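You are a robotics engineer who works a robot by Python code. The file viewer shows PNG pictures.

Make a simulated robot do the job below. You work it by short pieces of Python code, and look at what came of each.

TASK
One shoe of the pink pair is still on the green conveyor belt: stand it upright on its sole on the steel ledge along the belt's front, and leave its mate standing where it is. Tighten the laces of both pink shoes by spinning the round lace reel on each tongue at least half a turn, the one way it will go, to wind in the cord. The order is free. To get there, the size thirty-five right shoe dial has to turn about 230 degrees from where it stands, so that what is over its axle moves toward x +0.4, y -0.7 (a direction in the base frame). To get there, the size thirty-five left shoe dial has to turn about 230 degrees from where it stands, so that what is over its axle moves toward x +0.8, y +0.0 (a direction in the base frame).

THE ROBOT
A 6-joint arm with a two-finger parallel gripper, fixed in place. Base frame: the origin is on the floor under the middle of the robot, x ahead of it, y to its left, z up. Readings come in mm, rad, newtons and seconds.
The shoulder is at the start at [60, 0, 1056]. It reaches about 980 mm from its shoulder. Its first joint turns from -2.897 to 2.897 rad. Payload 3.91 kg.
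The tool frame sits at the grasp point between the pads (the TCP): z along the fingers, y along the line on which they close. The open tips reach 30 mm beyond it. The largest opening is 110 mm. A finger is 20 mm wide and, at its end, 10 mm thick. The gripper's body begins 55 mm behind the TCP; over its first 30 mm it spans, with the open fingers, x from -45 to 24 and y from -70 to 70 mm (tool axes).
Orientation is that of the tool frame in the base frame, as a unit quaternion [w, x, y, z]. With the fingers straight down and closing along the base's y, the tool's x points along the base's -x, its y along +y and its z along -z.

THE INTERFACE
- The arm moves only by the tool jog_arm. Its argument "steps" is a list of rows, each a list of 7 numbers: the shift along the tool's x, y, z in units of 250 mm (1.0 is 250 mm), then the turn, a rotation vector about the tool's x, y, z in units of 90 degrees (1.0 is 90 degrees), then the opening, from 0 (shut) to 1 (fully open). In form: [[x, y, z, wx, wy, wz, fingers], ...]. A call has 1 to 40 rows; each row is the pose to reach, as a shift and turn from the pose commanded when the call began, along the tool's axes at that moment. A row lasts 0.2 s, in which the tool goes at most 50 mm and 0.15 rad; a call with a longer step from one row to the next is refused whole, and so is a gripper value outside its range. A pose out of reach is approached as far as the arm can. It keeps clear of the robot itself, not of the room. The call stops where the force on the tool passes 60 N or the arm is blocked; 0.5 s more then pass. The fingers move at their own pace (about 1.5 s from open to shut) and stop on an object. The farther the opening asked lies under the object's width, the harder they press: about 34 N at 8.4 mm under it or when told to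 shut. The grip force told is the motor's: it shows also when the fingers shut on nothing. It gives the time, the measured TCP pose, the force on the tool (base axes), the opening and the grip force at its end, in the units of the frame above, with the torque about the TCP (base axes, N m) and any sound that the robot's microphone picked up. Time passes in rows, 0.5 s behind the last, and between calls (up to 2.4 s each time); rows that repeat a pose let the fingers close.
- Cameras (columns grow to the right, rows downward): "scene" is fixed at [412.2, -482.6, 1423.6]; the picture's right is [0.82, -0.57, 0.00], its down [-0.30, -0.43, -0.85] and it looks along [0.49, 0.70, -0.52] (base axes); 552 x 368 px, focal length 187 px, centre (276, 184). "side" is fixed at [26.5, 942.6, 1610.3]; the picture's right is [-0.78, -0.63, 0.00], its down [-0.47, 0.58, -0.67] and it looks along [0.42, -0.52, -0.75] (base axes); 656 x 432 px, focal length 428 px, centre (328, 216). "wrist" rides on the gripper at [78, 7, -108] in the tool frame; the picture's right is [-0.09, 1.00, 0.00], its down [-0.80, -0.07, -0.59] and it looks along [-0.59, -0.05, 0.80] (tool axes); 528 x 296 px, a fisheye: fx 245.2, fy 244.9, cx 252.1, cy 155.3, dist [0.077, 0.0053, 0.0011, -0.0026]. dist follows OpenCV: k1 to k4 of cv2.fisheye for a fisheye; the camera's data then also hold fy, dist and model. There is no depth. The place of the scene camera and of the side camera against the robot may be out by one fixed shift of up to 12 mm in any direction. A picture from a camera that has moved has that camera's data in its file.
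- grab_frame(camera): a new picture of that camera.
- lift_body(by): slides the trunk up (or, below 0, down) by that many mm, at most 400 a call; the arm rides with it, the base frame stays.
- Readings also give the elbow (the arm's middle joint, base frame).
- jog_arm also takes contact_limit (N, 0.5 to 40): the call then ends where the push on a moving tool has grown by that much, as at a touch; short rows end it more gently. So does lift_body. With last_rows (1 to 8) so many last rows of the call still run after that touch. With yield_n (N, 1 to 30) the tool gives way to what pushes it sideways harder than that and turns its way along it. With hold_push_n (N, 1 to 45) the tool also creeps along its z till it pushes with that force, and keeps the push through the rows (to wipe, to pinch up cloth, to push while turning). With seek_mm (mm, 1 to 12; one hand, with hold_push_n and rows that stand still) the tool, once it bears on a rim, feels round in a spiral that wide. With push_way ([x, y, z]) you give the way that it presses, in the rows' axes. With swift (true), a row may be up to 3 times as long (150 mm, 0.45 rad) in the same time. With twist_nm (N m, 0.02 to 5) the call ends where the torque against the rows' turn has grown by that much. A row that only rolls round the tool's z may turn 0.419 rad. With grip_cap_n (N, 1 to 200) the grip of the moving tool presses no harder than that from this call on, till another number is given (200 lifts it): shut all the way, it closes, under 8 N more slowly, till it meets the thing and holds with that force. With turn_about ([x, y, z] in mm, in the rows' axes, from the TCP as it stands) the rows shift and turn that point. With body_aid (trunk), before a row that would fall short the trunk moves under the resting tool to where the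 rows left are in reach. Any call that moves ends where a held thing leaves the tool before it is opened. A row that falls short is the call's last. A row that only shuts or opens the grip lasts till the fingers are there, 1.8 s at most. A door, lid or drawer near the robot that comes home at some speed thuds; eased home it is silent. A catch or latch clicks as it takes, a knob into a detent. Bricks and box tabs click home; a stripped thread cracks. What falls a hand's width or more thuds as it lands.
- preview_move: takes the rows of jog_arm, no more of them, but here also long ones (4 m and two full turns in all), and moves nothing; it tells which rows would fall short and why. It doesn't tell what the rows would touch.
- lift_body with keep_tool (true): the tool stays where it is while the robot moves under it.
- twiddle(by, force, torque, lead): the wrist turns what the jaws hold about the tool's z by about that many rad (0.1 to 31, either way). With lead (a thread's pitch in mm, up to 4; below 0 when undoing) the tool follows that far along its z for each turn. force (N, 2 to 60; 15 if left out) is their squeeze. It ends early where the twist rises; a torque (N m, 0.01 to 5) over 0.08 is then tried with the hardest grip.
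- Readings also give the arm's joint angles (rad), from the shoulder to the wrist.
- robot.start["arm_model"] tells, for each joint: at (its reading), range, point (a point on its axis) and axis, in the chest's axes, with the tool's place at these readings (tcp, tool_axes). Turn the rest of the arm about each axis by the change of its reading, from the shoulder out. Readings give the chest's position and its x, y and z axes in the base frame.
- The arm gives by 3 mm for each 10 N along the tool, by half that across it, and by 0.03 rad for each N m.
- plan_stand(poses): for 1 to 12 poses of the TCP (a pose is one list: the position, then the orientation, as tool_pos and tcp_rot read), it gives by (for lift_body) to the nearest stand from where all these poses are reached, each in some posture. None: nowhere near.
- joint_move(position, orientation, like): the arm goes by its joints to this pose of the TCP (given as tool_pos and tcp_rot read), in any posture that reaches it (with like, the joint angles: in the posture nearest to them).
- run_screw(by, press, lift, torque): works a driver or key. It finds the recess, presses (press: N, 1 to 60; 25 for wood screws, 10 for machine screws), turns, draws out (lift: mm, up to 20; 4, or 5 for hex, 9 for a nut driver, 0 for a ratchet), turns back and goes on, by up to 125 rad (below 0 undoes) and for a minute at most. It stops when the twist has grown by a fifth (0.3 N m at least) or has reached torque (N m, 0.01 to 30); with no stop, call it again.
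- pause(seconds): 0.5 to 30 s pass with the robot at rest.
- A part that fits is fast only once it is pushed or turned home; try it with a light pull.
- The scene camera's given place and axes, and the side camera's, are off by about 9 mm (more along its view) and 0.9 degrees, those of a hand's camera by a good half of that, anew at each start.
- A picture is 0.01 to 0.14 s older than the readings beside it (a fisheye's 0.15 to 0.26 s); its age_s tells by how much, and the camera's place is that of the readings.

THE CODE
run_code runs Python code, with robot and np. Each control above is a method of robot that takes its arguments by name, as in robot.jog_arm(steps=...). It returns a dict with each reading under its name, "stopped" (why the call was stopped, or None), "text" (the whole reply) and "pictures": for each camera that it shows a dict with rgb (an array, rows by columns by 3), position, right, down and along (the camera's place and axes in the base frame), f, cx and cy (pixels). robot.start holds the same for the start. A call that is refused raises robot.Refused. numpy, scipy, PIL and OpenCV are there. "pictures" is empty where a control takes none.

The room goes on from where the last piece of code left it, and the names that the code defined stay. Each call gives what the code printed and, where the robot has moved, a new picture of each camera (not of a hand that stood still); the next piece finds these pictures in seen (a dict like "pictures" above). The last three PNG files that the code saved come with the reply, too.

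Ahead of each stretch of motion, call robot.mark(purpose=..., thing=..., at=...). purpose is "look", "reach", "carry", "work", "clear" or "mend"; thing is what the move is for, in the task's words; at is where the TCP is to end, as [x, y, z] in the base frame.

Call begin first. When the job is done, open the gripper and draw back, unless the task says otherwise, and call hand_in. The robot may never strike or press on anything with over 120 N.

Request:
begin()

```text
The code runs in /workdir/runs/start0.
time_s: 0.0
tool_pos: [75.7, 488.2, 1179.1]
tcp_rot: [0.0, -0.001, 1.0, 0.0]
wrist_force: [0.3, 0.5, 0.0]
moment: [0.01, -0.01, -0.02]
grip_width: 110.0
grip_force: 0.0
joint angles: [-1.539, 0.209, 0.0, 1.609, 0.0, 1.321, 1.539]
elbow: [62.2, 122.8, 1440.2]
trunk travel left (down, up): [-481.0, 129.0]
chest position: [-0.9, -0.6, 1055.1]
chest axes: [[1.0, -0.0003, 0.0], [0.0003, 1.0, -0.0001], [0.0, 0.0001, 1.0]]
at 0 s; pictures: scene, wrist, side
```

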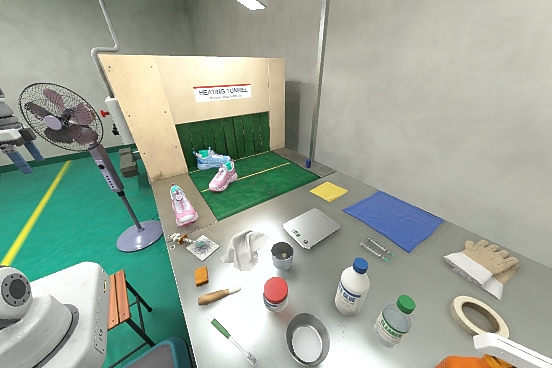

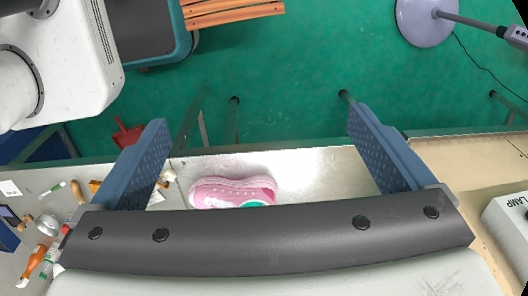

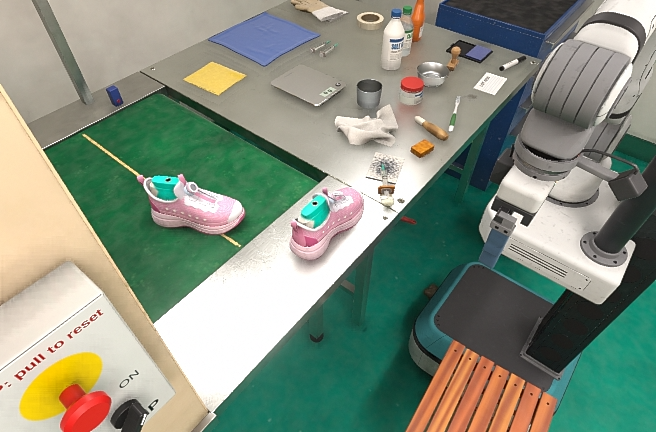

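```python
import numpy as np, cv2
from PIL import Image
S=robot.start
print(S.keys())
for k,v in S.items():
    if k not in('pictures',): print(k,v)
for c,p in S['pictures'].items():
    print(c,{k:(v if k!='rgb' else v.shape) for k,v in p.items()})
def crop(p,box,sc,name):
    im=Image.fromarray(p['rgb'] if isinstance(p,dict) else p).crop(box)
    im=im.resize((int(im.width*sc),int(im.height*sc)),Image.LANCZOS); im.save(name)
P=S['pictures']
crop(P['side'],(120,150,380,280),5,'a.png')
crop(P['scene'],(150,130,270,240),8,'b.png')
crop(P['wrist'],(130,120,400,230),4,'c.png')
```

```text
dict_keys(['stopped', 'text', 'time_s', 'tool_pos', 'tcp_rot', 'wrist_force', 'moment', 'grip_width', 'grip_force', 'joint angles', 'elbow', 'trunk travel left (down, up)', 'chest position', 'chest axes', 'pictures', 'arm_model'])
stopped None
text time_s: 0.0
tool_pos: [75.7, 488.2, 1179.1]
tcp_rot: [0.0, -0.001, 1.0, 0.0]
wrist_force: [0.3, 0.5, 0.0]
moment: [0.01, -0.01, -0.02]
grip_width: 110.0
grip_force: 0.0
joint angles: [-1.539, 0.209, 0.0, 1.609, 0.0, 1.321, 1.539]
elbow: [62.2, 122.8, 1440.2]
trunk travel left (down, up): [-481.0, 129.0]
chest position: [-0.9, -0.6, 1055.1]
chest axes: [[1.0, -0.0003, 0.0], [0.0003, 1.0, -0.0001], [0.0, 0.0001, 1.0]]
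time_s 0.0
tool_pos [75.7, 488.2, 1179.1]
tcp_rot [0.0, -0.001, 1.0, 0.0]
wrist_force [0.3, 0.5, 0.0]
moment [0.01, -0.01, -0.02]
grip_width 110.0
grip_force 0.0
joint angles [-1.539, 0.209, 0.0, 1.609, 0.0, 1.321, 1.539]
elbow [62.2, 122.8, 1440.2]
trunk travel left (down, up) [-481.0, 129.0]
chest position [-0.9, -0.6, 1055.1]
chest axes [[1.0, -0.0003, 0.0], [0.0003, 1.0, -0.0001], [0.0, 0.0001, 1.0]]
arm_model {'at': [-1.53955, 0.21031, 0.0, 1.60972, 0.0, 1.32156, 1.5399], 'range': [[-2.86234, 2.86234], [-1.46608, 2.05949], [0.0, 0.0], [0.03491, 2.56563], [-2.86234, 2.86234], [-2.00713, 2.00713], [-3.00197, 3.00197]], 'point': [[60.0, -0.1, -159.8], [60.1, -0.1, 0.2], [60.8, 24.9, 117.5], [63.8, 120.3, 383.5], [67.7, 244.3, 390.9], [75.3, 488.0, 328.9], [75.3, 488.0, 258.9]], 'axis': [[0.0, 0.0001, -1.0], [-0.9995, 0.0312, 0.0001], [0.0, 0.0, 0.0], [-0.9995, 0.0312, 0.0001], [0.0302, 0.9687, -0.2465], [-0.9995, 0.0312, 0.0], [0.0, 0.0001, -1.0]], 'slides': [False, False, False, False, False, False, False], 'tcp': [75.3, 488.0, 123.9], 'tool_axes': [[-1.0, 0.0002, 0.0], [0.0002, 1.0, 0.0001], [0.0, 0.0001, -1.0]]}
scene {'position': array([ 412.2, -482.6, 1423.6]), 'right': array([ 0.8185, -0.5745,  0.    ]), 'down': array([-0.2991, -0.4261, -0.8538]), 'along': array([ 0.4905,  0.6988, -0.5206]), 'f': 186.6, 'cx': 276.0, 'cy': 184.0, 'age_s': 0.096, 'rgb': (368, 552, 3)}
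wrist {'position': array([  -1.3,  494.5, 1287.6]), 'right': array([0.0878, 0.9962, 0.0012]), 'down': array([ 0.801 , -0.0713,  0.5944]), 'along': array([ 0.5921, -0.0512, -0.8043]), 'f': 245.2, 'cx': 252.1, 'cy': 155.3, 'fy': 244.9, 'dist': array([ 0.077 ,  0.0053,  0.0011, -0.0026]), 'model': 'fisheye', 'age_s': 0.243, 'rgb': (296, 528, 3)}
side {'position': array([  26.5,  942.6, 1610.3]), 'right': array([-0.7772, -0.6292,  0.    ]), 'down': array([-0.4692,  0.5795, -0.6663]), 'along': array([ 0.4193, -0.5179, -0.7457]), 'f': 428.2, 'cx': 328.0, 'cy': 216.0, 'age_s': 0.06, 'rgb': (432, 656, 3)}
at 0 s; pictures: a.png, b.png, c.png
```

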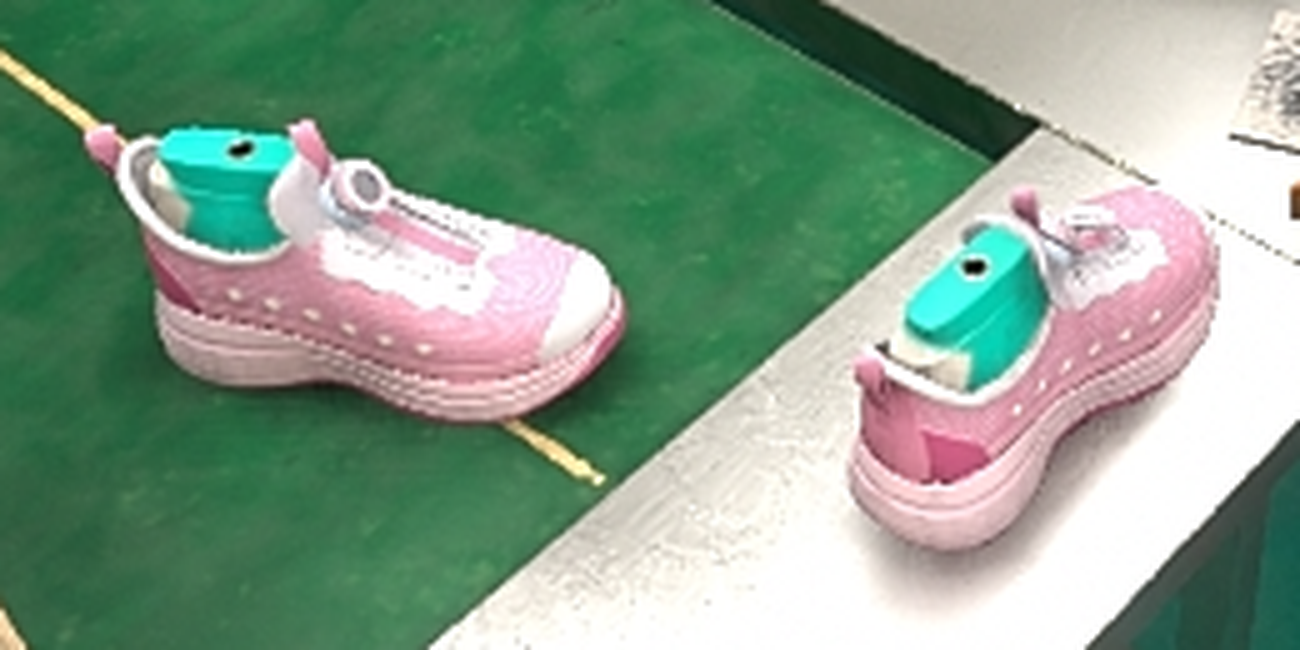

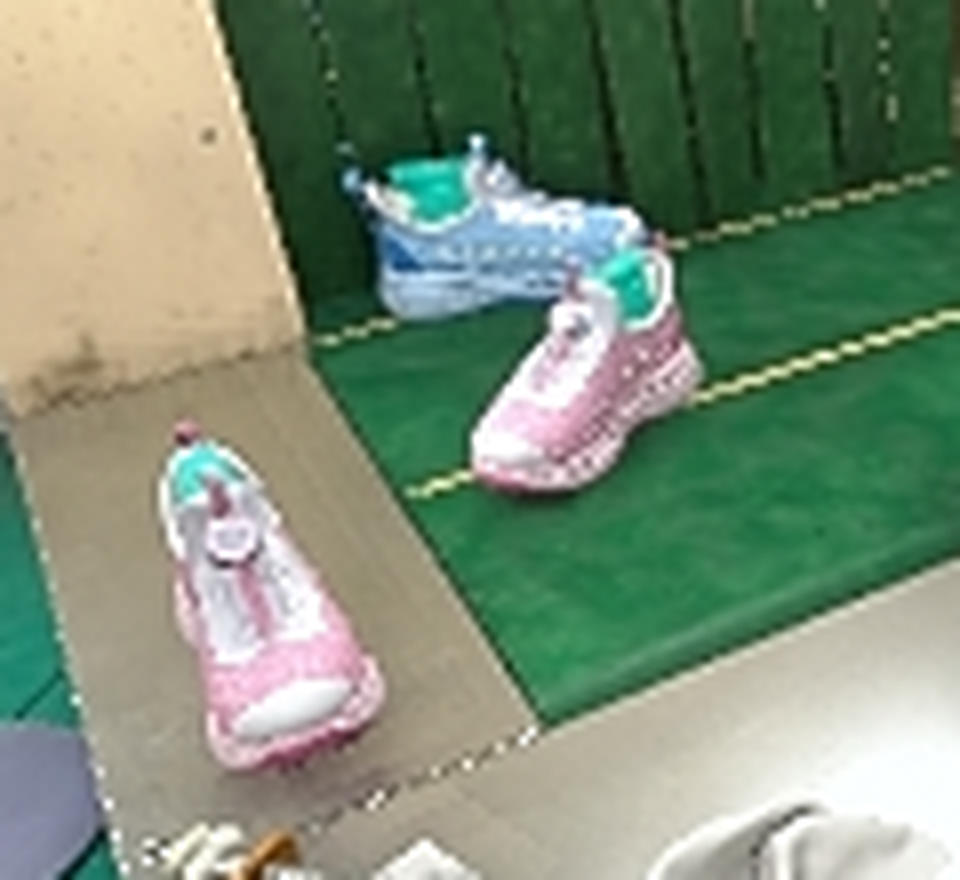

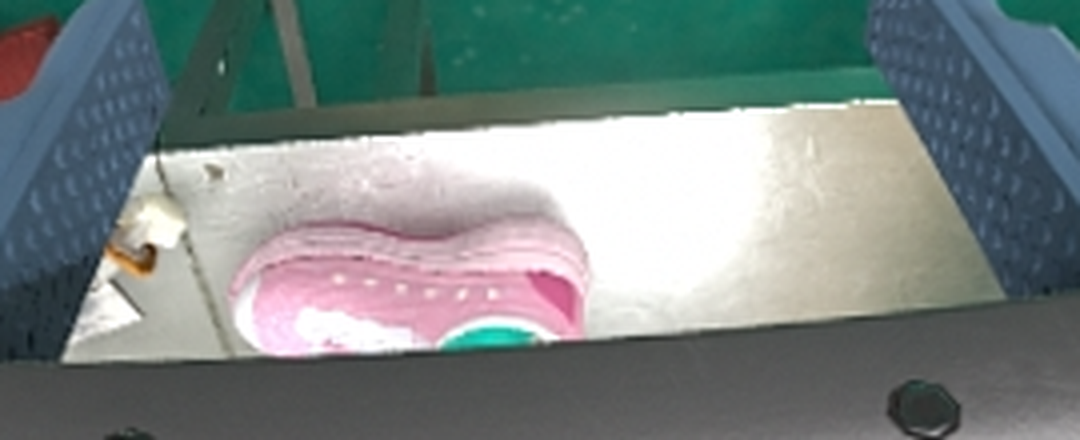

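```python
from scipy.spatial.transform import Rotation as Rot
def ray(p,u,v):
    if p.get('model')=='fisheye':
        K=np.array([[p['f'],0,p['cx']],[0,p['fy'],p['cy']],[0,0,1.]])
        xd=(u-p['cx'])/p['f']; yd=(v-p['cy'])/p['fy']; rd=np.hypot(xd,yd); k=p['dist']; th=rd
        for _ in range(30):
            t2=th*th; f=th*(1+k[0]*t2+k[1]*t2**2+k[2]*t2**3+k[3]*t2**4)-rd
            df=1+3*k[0]*t2+5*k[1]*t2**2+7*k[2]*t2**3+9*k[3]*t2**4; th-=f/df
        s=np.sin(th)/max(rd,1e-9); x,y,z=xd*s,yd*s,np.cos(th)
    else:
        x,y,z=(u-p['cx'])/p['f'],(v-p['cy'])/p['f'],1
    d=x*np.array(p['right'])+y*np.array(p['down'])+z*np.array(p['along'])
    return np.array(p['position'],float),d/np.linalg.norm(d)
def proj(p,X):
    X=np.atleast_2d(X)-np.array(p['position'])
    x=X@np.array(p['right']);y=X@np.array(p['down']);z=X@np.array(p['along'])
    if p.get('model')=='fisheye':
        r=np.hypot(x,y); th=np.arctan2(r,z); k=p['dist'];t2=th*th
        rd=th*(1+k[0]*t2+k[1]*t2**2+k[2]*t2**3+k[3]*t2**4)
        return np.c_[p['cx']+p['f']*rd*x/np.maximum(r,1e-9),p['cy']+p['fy']*rd*y/np.maximum(r,1e-9)]
    return np.c_[p['cx']+p['f']*x/z,p['cy']+p['f']*y/z]
def tri(rs):
    A=np.zeros((3,3));b=np.zeros(3)
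    for o,d in rs:
        M=np.eye(3)-np.outer(d,d);A+=M;b+=M@o
    X=np.linalg.solve(A,b)
    return X,[round(float(np.linalg.norm(np.cross(X-o,d))),1) for o,d in rs]
def onz(p,u,v,z):
    o,d=ray(p,u,v); return o+d*(z-o[2])/d[2]
np.set_printoptions(precision=3,suppress=True)
sd=lambda u,v:ray(P['side'],120+u/5,150+v/5)
sc=lambda u,v:ray(P['scene'],150+u/8,130+v/8)
wr=lambda u,v:ray(P['wrist'],130+u/4,120+v/4)
for n,a,b in [('B dial',(365,187),(570,322)),('B heeltab',(102,143),(658,243)),('B tongue tab',(303,130),(573,272)),('B toe cap',(590,300),(505,445)),('B last hole',(240,150),(620,265)),
 ('A dial',(1088,218),(232,538)),('A heel tab',(870,372),(187,432)),('A tongue tab',(1022,197),(217,490)),('corner belt',(1040,125),(540,728)),('yellow end',(603,483),(405,494))]:
    print(n,*tri([sd(*a),sc(*b)]))
print('ledge front joint', tri([ray(P['side'],394,221),wr(158,150)]))
crop(P['side'],(0,0,656,432),2.4,'a.png')
crop(P['scene'],(80,40,360,300),4.5,'b.png')
crop(P['wrist'],(0,0,528,296),2.5,'c.png')
```

```text
B dial [735.994 574.903 888.516] [4.7, 4.7]
B heeltab [841.866 642.845 904.129] [4.7, 4.7]
B tongue tab [749.957 587.739 924.795] [6.5, 6.5]
B toe cap [652.902 523.47  826.297] [0.7, 0.7]
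B last hole [789.945 604.786 907.547] [0.1, 0.1]
A dial [451.088 383.164 903.152] [0.3, 0.3]
A heel tab [456.188 521.967 910.689] [4.6, 4.6]
A tongue tab [459.708 410.728 926.201] [7.5, 7.5]
corner belt [578.828 252.757 788.612] [6.0, 6.0]
yellow end [588.541 578.98  780.831] [6.0, 6.0]
ledge front joint (array([370.736, 236.561, 749.947]), [10.9, 10.9])
at 0 s; pictures: a.png, b.png, c.png
```

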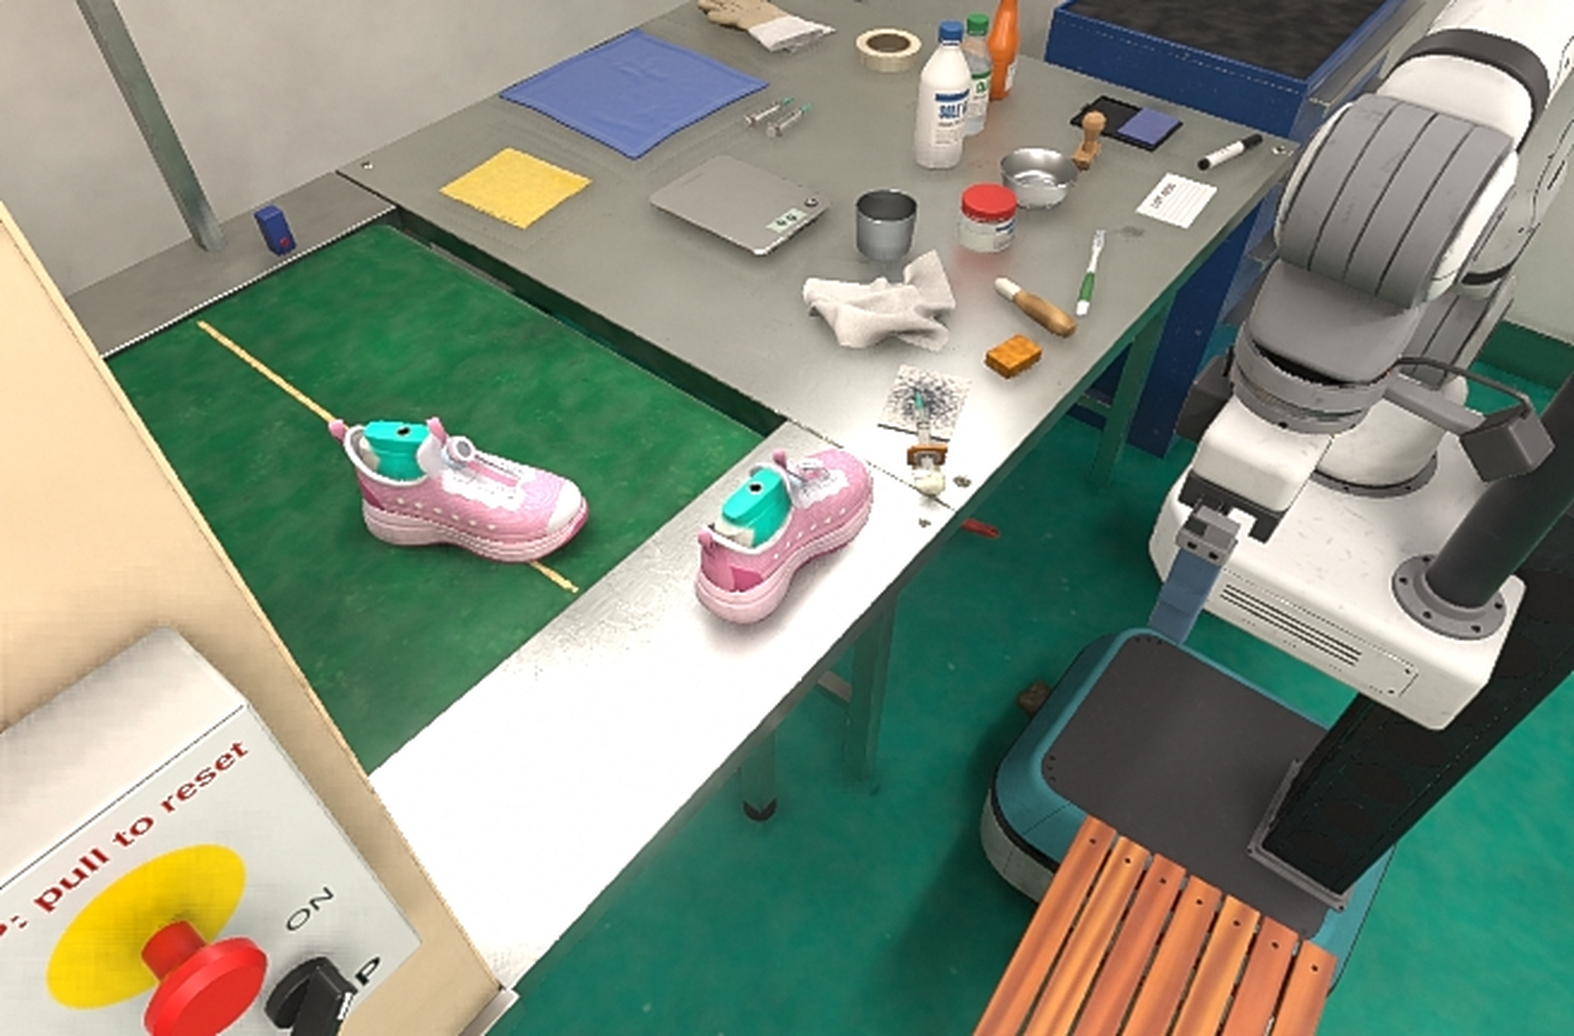

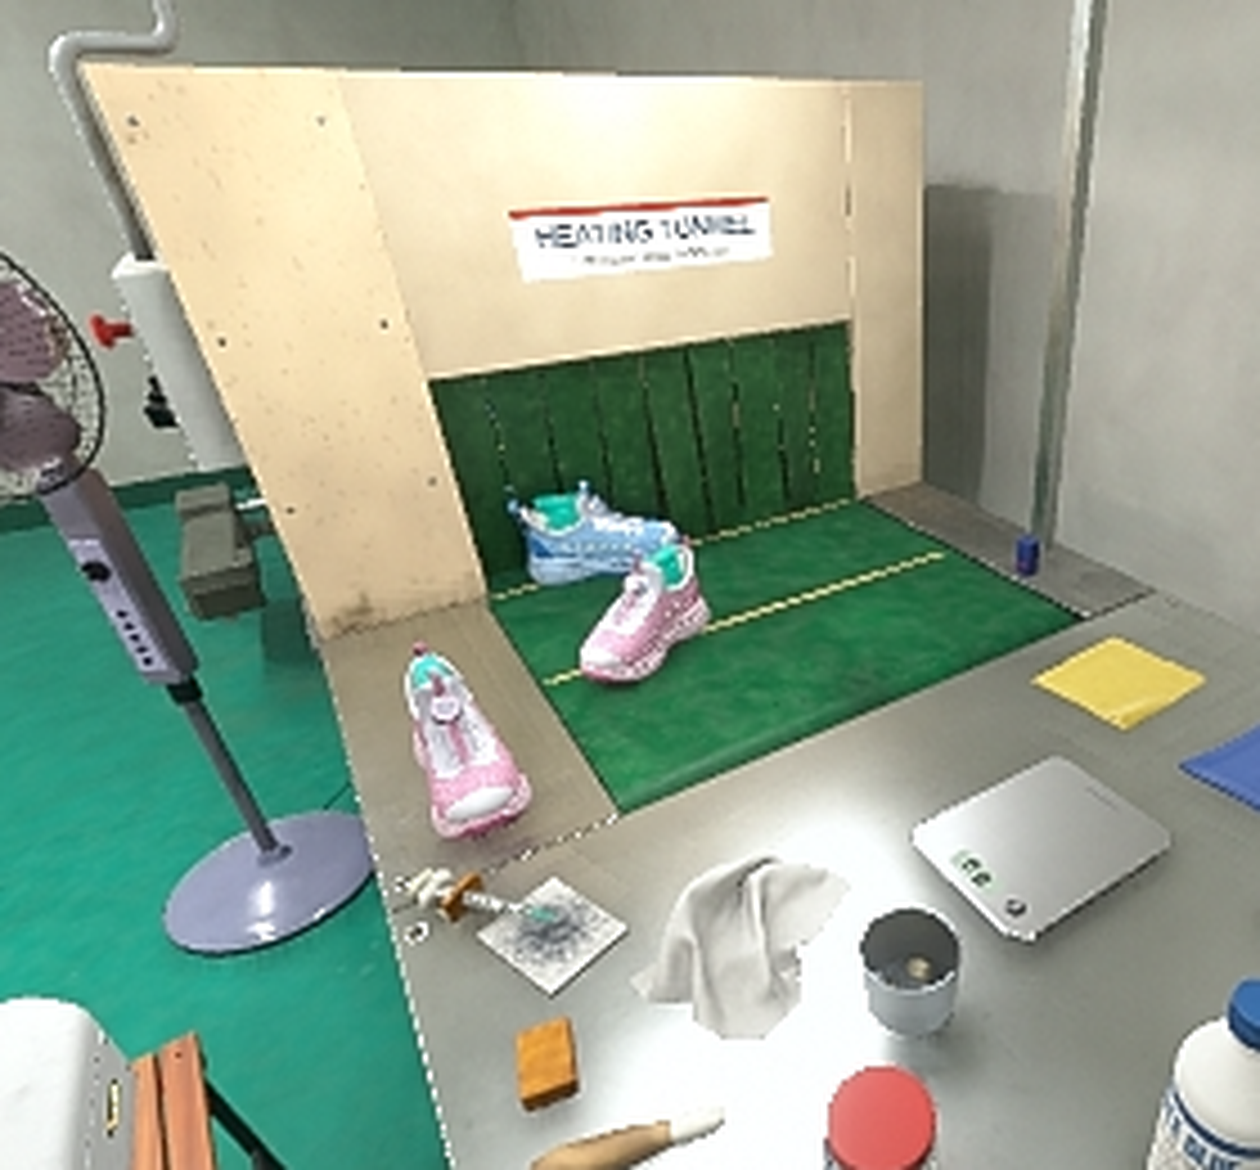

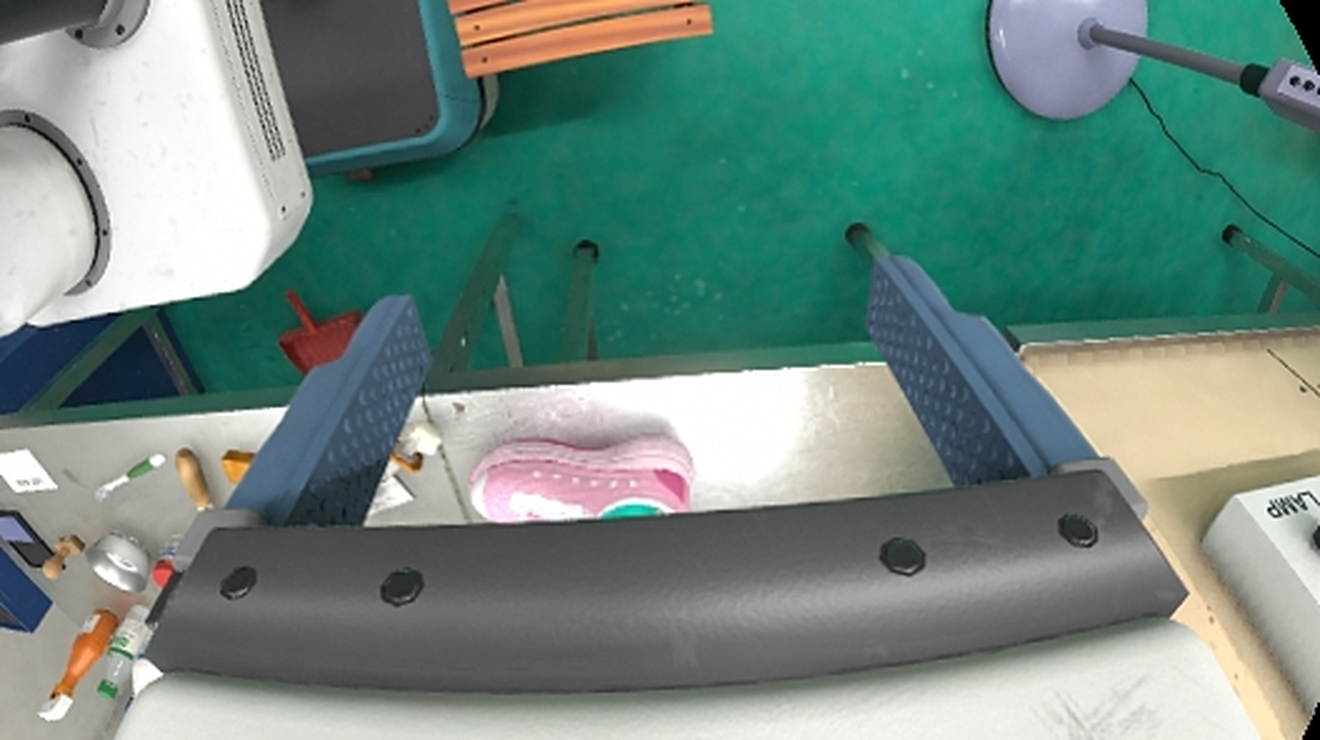

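```python
from scipy.optimize import least_squares
AM=S['arm_model']; q0=np.array(AM['at']); PT=np.array(AM['point']); AX=np.array(AM['axis']); RG=np.array(AM['range'])
CH=np.array(S['chest position']); CA=np.array(S['chest axes']).T
def fk(q,ch=None,full=False):
    ch=CH if ch is None else np.array(ch)
    R=np.eye(3);t=np.zeros(3);pts=[]
    for i in range(7):
        pts.append(ch+CA@(R@PT[i]+t))
        if i==2: continue
        Ri=Rot.from_rotvec(AX[i]/np.linalg.norm(AX[i])*(q[i]-q0[i])).as_matrix()
        ti=PT[i]-Ri@PT[i]; t=R@ti+t; R=R@Ri
    p=ch+CA@(R@np.array(AM['tcp'])+t); Rt=CA@R@np.array(AM['tool_axes']).T
    return (p,Rt,np.array(pts)) if full else (p,Rt)
idx=[0,1,3,4,5,6]
def ik(p,R,seed,ch=None):
    def f(x):
        q=np.zeros(7);q[idx]=x;pp,RR=fk(q,ch)
        return np.r_[(pp-p)/200,Rot.from_matrix(RR@R.T).as_rotvec()]
    r=least_squares(f,np.array(seed)[idx],method='lm'); q=np.zeros(7);q[idx]=r.x
    return q,np.linalg.norm(r.fun)
def Rq(q): return Rot.from_quat([q[1],q[2],q[3],q[0]]).as_matrix()
def qR(R):
    x,y,z,w=Rot.from_matrix(R).as_quat(); return [w,x,y,z]
def frame(z,x):
    z=np.array(z,float);z/=np.linalg.norm(z);x=np.array(x,float);x=x-z*(x@z);x/=np.linalg.norm(x)
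    return np.c_[x,np.cross(z,x),z]
def roll(R,a): return R@Rot.from_rotvec([0,0,a]).as_matrix()
def track(p0,R0,p1,R1,q,n=20,ch=None):
    rv=Rot.from_matrix(R0.T@R1).as_rotvec(); out=[]
    for s in np.linspace(0,1,n+1)[1:]:
        q,e=ik(p0+(p1-p0)*s,R0@Rot.from_rotvec(rv*s).as_matrix(),q,ch); out.append(np.r_[q,e])
    return np.array(out)
p0=np.array(S['tool_pos']);R0=Rq(S['tcp_rot'])
print(fk(q0))
nA=np.array([0,-.8,.6]);dA=np.array([453,385,897.]);nB=np.array([-.68,-.42,.6]);dB=np.array([736,575,890.])
RA=frame(-nA,[-1,0,0]); tA=track(p0,R0,dA+20*nA,RA,q0);print(tA[::3],tA[-1]); print(fk(tA[-1,:7],full=True)[2])
RB=frame(-nB,[0,0,-1]); tB=track(p0,R0,dB+20*nB,RB,q0);print(tB[::3],tB[-1]); print(fk(tB[-1,:7],full=True)[2])
for n,(u,v) in dict(wall_back=(372/2.4,775/2.4),wall_front=(512/2.4,988/2.4),j_front=(958/2.4,512/2.4),j_back=(787/2.4,421/2.4)).items(): print(n,onz(P['side'],u,v,788))
for n,(u,v) in dict(wall_back=(487,603),wall_front=(325,640),j_front=(392,905),j_back=(622,815),blue_heel=(530,578),blue_mid=(600,578)).items(): print(n,onz(P['scene'],80+u/4.5,40+v/4.5,788))
for n,(u,v) in dict(wall_front=(1020,352),j_front=(425,394),mid=(700,374)).items(): print(n,onz(P['wrist'],u/2.5,v/2.5,788))
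```

```text
(array([  74.546,  487.39 , 1178.951]), array([[-1.   ,  0.001,  0.   ],
       [ 0.001,  1.   ,  0.   ],
       [-0.   ,  0.   , -1.   ]]))
[[-1.496  0.183  0.     1.683  0.004  1.23   1.493  0.   ]
 [-1.359  0.12   0.     1.885  0.048  0.956  1.333  0.   ]
 [-1.2    0.104  0.     2.044  0.181  0.698  1.077  0.   ]
 [-1.025  0.142  0.     2.158  0.514  0.493  0.611  0.   ]
 [-0.846  0.239  0.     2.218  1.097  0.436 -0.117  0.   ]
 [-0.676  0.385  0.     2.216  1.538  0.556 -0.705  0.   ]
 [-0.526  0.562  0.     2.15   1.7    0.738 -1.006  0.   ]] [-0.482  0.625  0.     2.114  1.719  0.799 -1.065  0.   ]
[[  59.1     -0.734  895.3  ]
 [  59.163   -0.813 1055.3  ]
 [ 121.294   31.738 1152.588]
 [ 293.703  121.79  1357.604]
 [ 365.627  159.342 1263.462]
 [ 453.004  205.004 1032.006]
 [ 453.     261.008  990.011]]
[[-1.49   0.224  0.     1.629 -0.046  1.272  1.476  0.   ]
 [-1.352  0.281  0.     1.675 -0.18   1.094  1.323  0.   ]
 [-1.218  0.37   0.     1.684 -0.316  0.892  1.211  0.   ]
 [-1.092  0.489  0.     1.649 -0.467  0.685  1.148  0.   ]
 [-0.975  0.64   0.     1.558 -0.65   0.493  1.14   0.   ]
 [-0.869  0.821  0.     1.395 -0.874  0.331  1.19   0.   ]
 [-0.773  1.043  0.     1.128 -1.06   0.207  1.218  0.   ]] [-0.743  1.133  0.     1.001 -1.041  0.176  1.15   0.   ]
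[[  59.1     -0.734  895.3  ]
 [  59.181   -0.794 1055.3  ]
 [ 139.101   72.746 1106.187]
 [ 337.691  255.186 1190.708]
 [ 426.279  336.537 1159.402]
 [ 582.907  480.466 1025.076]
 [ 630.538  509.877  983.049]]
wall_back [582.005 835.314 788.   ]
wall_front [349.905 876.353 788.   ]
j_front [351.463 248.343 788.   ]
j_back [585.406 252.641 788.   ]
wall_back [574.835 845.079 788.   ]
wall_front [350.697 861.792 788.   ]
j_front [348.249 251.94  788.   ]
j_back [575.683 246.478 788.   ]
blue_heel [655.905 896.509 788.   ]
blue_mid [752.404 828.777 788.   ]
wall_front [355.263 886.5   788.   ]
j_front [354.861 247.293 788.   ]
mid [355.007 533.715 788.   ]
at 0 s; pictures: none, as the robot has not moved
```

```python
from scipy.interpolate import CubicSpline
from scipy.spatial.transform import RotationSpline, Slerp
from PIL import ImageDraw
class ST: pass
st=ST(); st.p=p0.copy(); st.R=R0.copy(); st.g=110.; st.q=np.array(S['joint angles']); st.last=S; st.ch=CH.copy()
views=[dict(pic=P['wrist'],p=p0.copy(),R=R0.copy(),g=110.)]
def to_rows(poses):
    return [list(st.R.T@(p-st.p)/250)+list(Rot.from_matrix(st.R.T@R).as_rotvec()/(np.pi/2))+[float(np.clip(g/110,0,1))] for p,R,g in poses]
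def timed(fun,v=40,w=0.12,ramp=3):
    ss=np.linspace(0,1,401);D=[fun(s) for s in ss]
    c=np.r_[0,np.cumsum([max(np.linalg.norm(b[0]-a[0])/v,Rot.from_matrix(a[1].T@b[1]).magnitude()/w,1e-6) for a,b in zip(D[:-1],D[1:])])]
    n=1
    while True:
        pr=np.minimum(1,np.minimum(np.arange(1,n+1),np.arange(n,0,-1))/ramp)
        if pr.sum()>=c[-1]: break
        n+=1
    return [fun(float(np.interp(t,c,ss))) for t in np.cumsum(pr)/pr.sum()*c[-1]]
def path(wps,v=40,w=0.12,ramp=3):
    W=[(st.p,st.R,st.g)]+[(np.array(p,float),R,g) for p,R,g in wps]
    t=np.r_[0,np.cumsum([max(np.linalg.norm(b[0]-a[0])/v,Rot.from_matrix(a[1].T@b[1]).magnitude()/w,1e-3)**0.75 for a,b in zip(W[:-1],W[1:])])];t/=t[-1]
    from scipy.interpolate import PchipInterpolator as PI
    cp=PI(t,np.array([a[0] for a in W])); sl=Slerp(t,Rot.from_matrix([a[1] for a in W]))
    return timed(lambda s:(cp(s),sl(min(s,1)).as_matrix(),float(np.interp(s,t,[a[2] for a in W]))),v,w,ramp)
def joints(poses,q=None,ch=None):
    q=st.q if q is None else q; out=[]
    for p,R,g in poses:
        q,e=ik(p,R,q,st.ch if ch is None else ch); out.append(np.r_[q[idx],e,p])
    return np.array(out)
def upd(r,pose=None,quiet=False):
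    st.last=r; st.q=np.array(r['joint angles']); st.ch=np.array(r['chest position'])
    if pose is None or r['stopped']: st.p=np.array(r['tool_pos']);st.R=Rq(r['tcp_rot'])
    else: st.p,st.R=np.array(pose[0]),pose[1]
    if pose is not None: st.g=pose[2]
    if not quiet: print(r['text'])
def go(poses,quiet=False,**k):
    r=robot.jog_arm(steps=to_rows(poses),**k); upd(r,poses[-1],quiet); return r
def snap():
    r=robot.grab_frame(camera='wrist'); p=r['pictures']['wrist']; L=r if 'tool_pos' in r else st.last
    views.append(dict(pic=p,p=np.array(L['tool_pos']),R=Rq(L['tcp_rot']),g=L['grip_width'])); return p
w=P['wrist']; camT=R0.T@(w['position']-p0); camR=R0.T@np.c_[w['right'],w['down'],w['along']]
print(camT,camR)
def cam_at(p,R,cT=None,cR=None):
    cT=camT if cT is None else cT; cR=camR if cR is None else cR; M=R@cR
    return dict(position=p+R@cT,right=M[:,0],down=M[:,1],along=M[:,2],f=w['f'],fy=w['fy'],cx=w['cx'],cy=w['cy'],dist=w['dist'],model='fisheye')
ct=cam_at(np.zeros(3),np.eye(3))
print(proj(ct,[[10,-55,30],[-10,-55,30],[10,55,30],[-10,55,30],[0,0,30],[0,0,0]]))
W1=np.array([350,305,1010.]);R1=frame([0,np.sin(.72),-np.cos(.72)],[-1,0,0])
print('dial A in W1',proj(cam_at(W1,R1),[dA,dB]),'pre',proj(cam_at(dA+90*nA,RA),[dA,dB]))
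ps=path([(W1,R1,80)]);print(len(ps));print(joints(ps)[::3])
print(robot.preview_move(steps=to_rows(ps))['text'])
crop(P['wrist'],(120,90,220,190),8,'a.png');crop(P['wrist'],(320,80,420,180),8,'b.png')
```

```text
[  76.987    6.454 -108.5  ] [[-0.09  -0.801 -0.592]
 [ 0.996 -0.073 -0.052]
 [-0.001 -0.594  0.804]]
[[167.326 118.292]
 [175.08  143.553]
 [337.792 104.429]
 [335.006 131.346]
 [252.594 123.987]
 [252.752 150.949]]
dial A in W1 [[248.193 154.753]
 [317.773 212.687]] pre [[252.388  89.965]
 [316.941 189.289]]
12
[[  -1.517    0.188    1.654    0.001    1.276    1.515    0.      84.843
   482.093 1173.463]
 [  -1.323    0.036    1.98     0.067    0.918    1.286    0.     157.99
   433.24  1128.37 ]
 [  -1.018   -0.029    2.245    0.407    0.59     0.715    0.     240.28
   378.28  1077.64 ]
 [  -0.65     0.071    2.38     1.131    0.56    -0.302    0.     322.57
   323.32  1026.91 ]]
every row is in reach
at 0 s; pictures: scene, wrist, side, a.png, b.png
```

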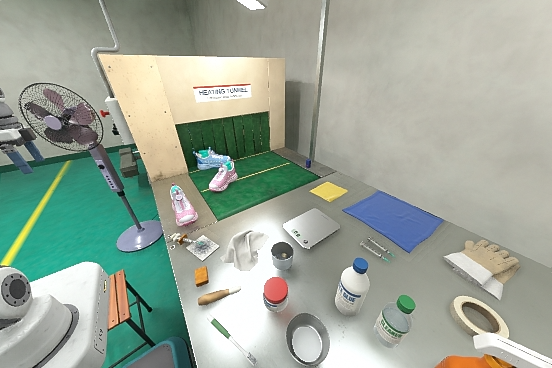

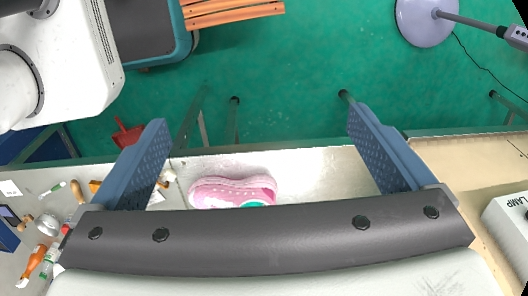

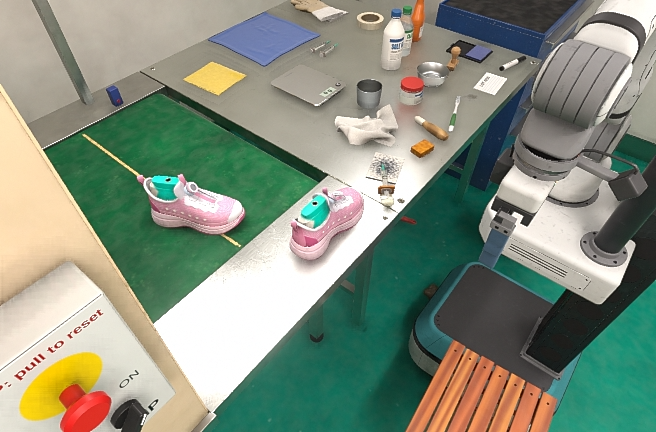

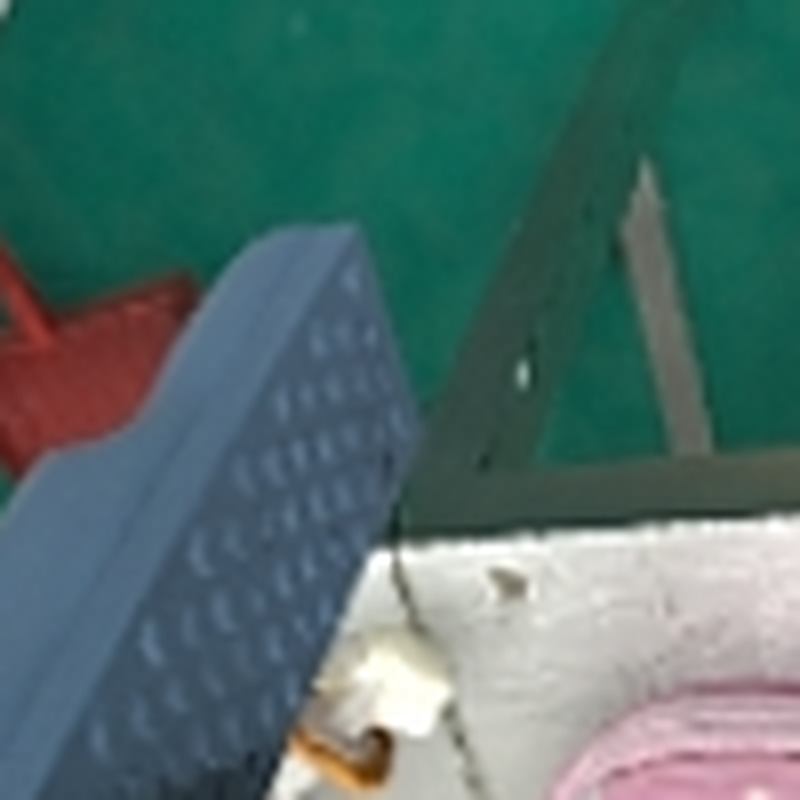

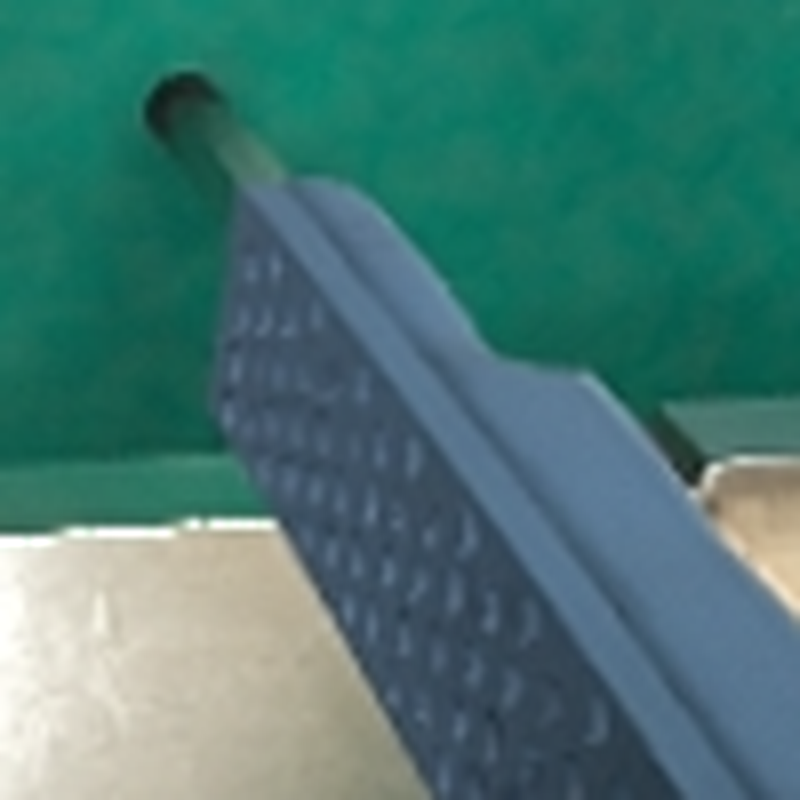

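```python
robot.mark(purpose='reach',thing='lace reel of the pink shoe on the ledge',at=[float(x) for x in dA+22*nA])
W1=np.array([365,310,1000.])
r=go(path([(W1,R1,80)]))
p=snap(); crop(p,(130,50,400,220),5,'a.png')
```

```text
time_s: 3.0
tool_pos: [365.9, 309.8, 1000.3]
tcp_rot: [0.0, 0.002, 0.936, 0.351]
wrist_force: [-0.4, 0.2, 1.4]
moment: [-0.04, 0.01, 0.01]
grip_width: 80.0
grip_force: 0.0
joint angles: [-0.52, 0.192, 0.0, 2.358, 1.319, 0.63, -0.611]
elbow: [158.9, 54.5, 1440.8]
joints allow a turn about the tool's z of: [3.491, -2.269]
trunk travel left (down, up): [-481.0, 129.0]
chest position: [-0.8, -0.6, 1055.1]
chest axes: [[1.0, -0.0002, 0.0], [0.0002, 1.0, -0.0001], [0.0, 0.0001, 1.0]]
at 3 s; pictures: scene, wrist, side, a.png
```

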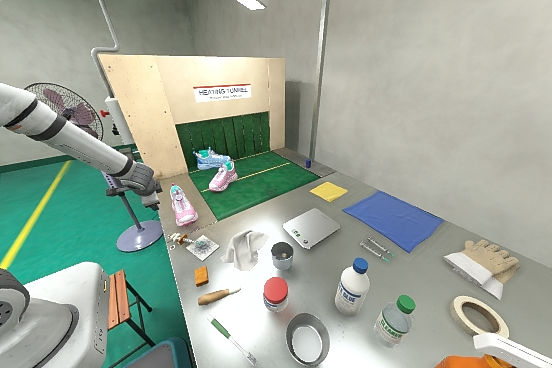

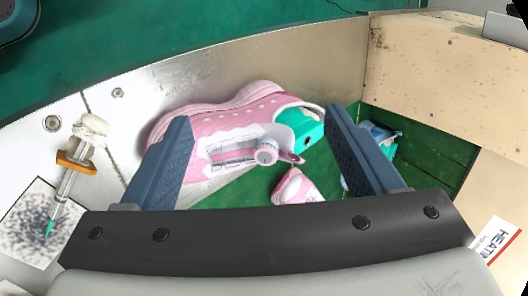

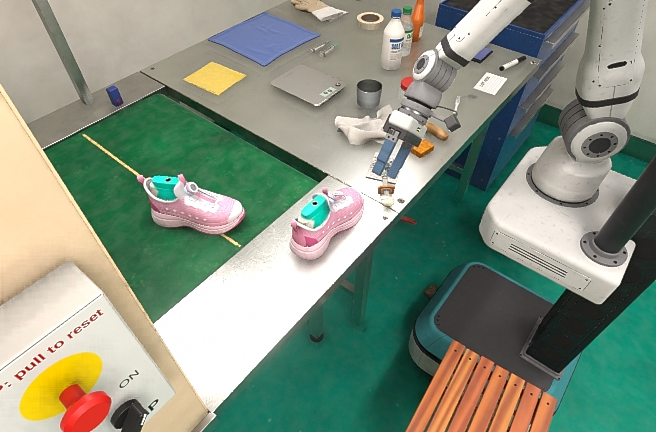

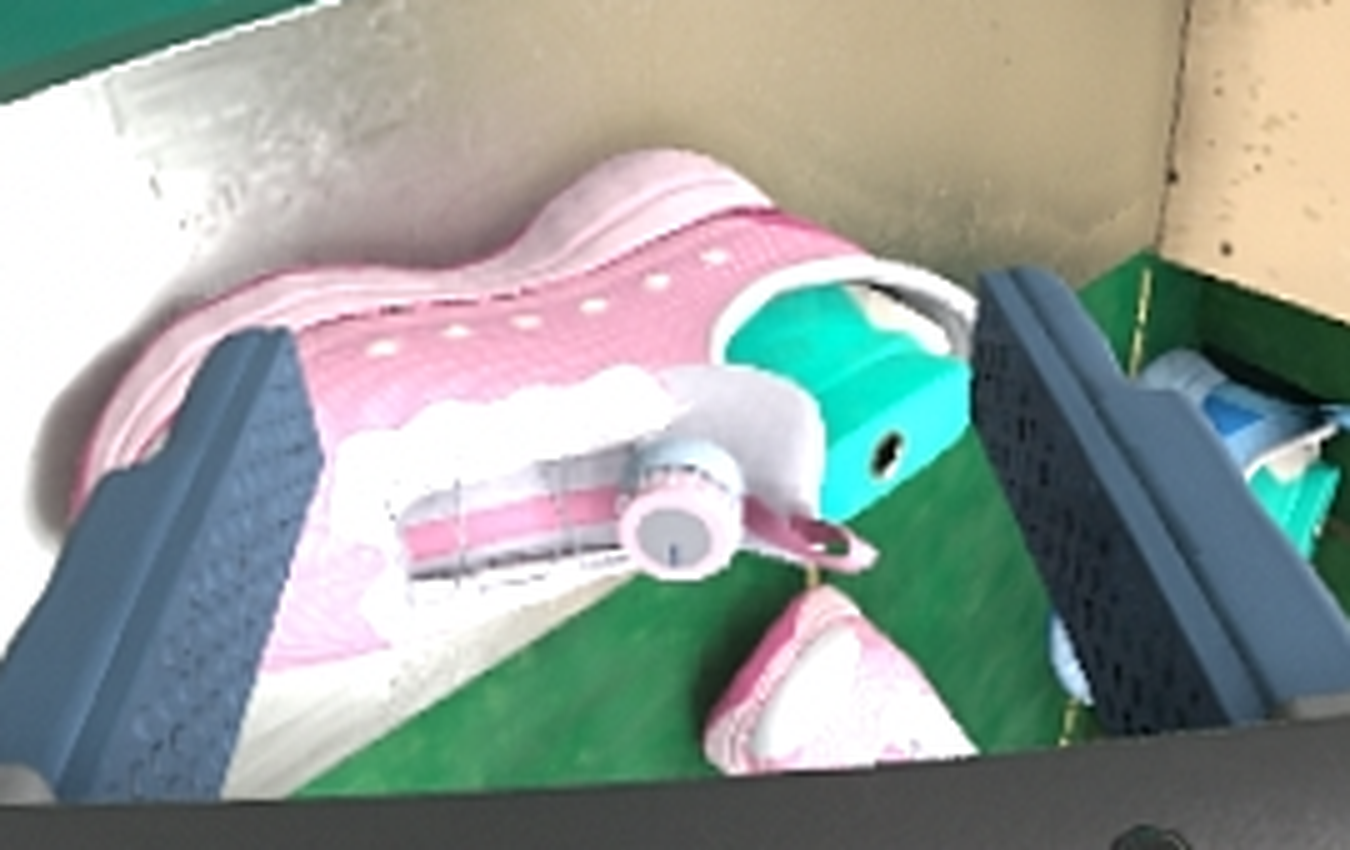

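```python
fixed=[dict(side=P['side'],scene=P['scene']),dict(side=seen['side'],scene=seen['scene'])]
def avg(cam,n=6):
    ims=[robot.grab_frame(camera=cam)['pictures'][cam] for _ in range(n)]
    p=dict(ims[-1]);p['rgb']=np.clip(np.mean([i['rgb'].astype(float) for i in ims],0)+.5,0,255).astype(np.uint8);return p
def zoom(p,box,sc,name=None,gamma=1.0,pts=None,lines=None):
    a=(255*(p['rgb']/255.)**gamma).astype(np.uint8)
    im=Image.fromarray(a).resize((int((box[2]-box[0])*sc),int((box[3]-box[1])*sc)),Image.BICUBIC,box=box)
    d=ImageDraw.Draw(im)
    T=lambda q:[((u-box[0])*sc,(v-box[1])*sc) for u,v in q]
    if pts is not None:
        for u,v in T(pts): d.ellipse([u-2,v-2,u+2,v+2],fill=(255,0,0))
    for l in (lines or []): d.line(T(l),fill=(0,0,255),width=1)
    if name: im.save(name)
    return im
p=views[1]['pic']
zoom(p,(240,125,300,175),18,'a.png',gamma=2.0)
zoom(p,(160,90,360,160),7,'b.png')
zoom(p,(0,0,528,296),3,'c.png')
print(views[1]['R'].T@(p['position']-views[1]['p']))
```

```text
[  78.77     5.792 -108.678]
at 3 s; pictures: a.png, b.png, c.png
```

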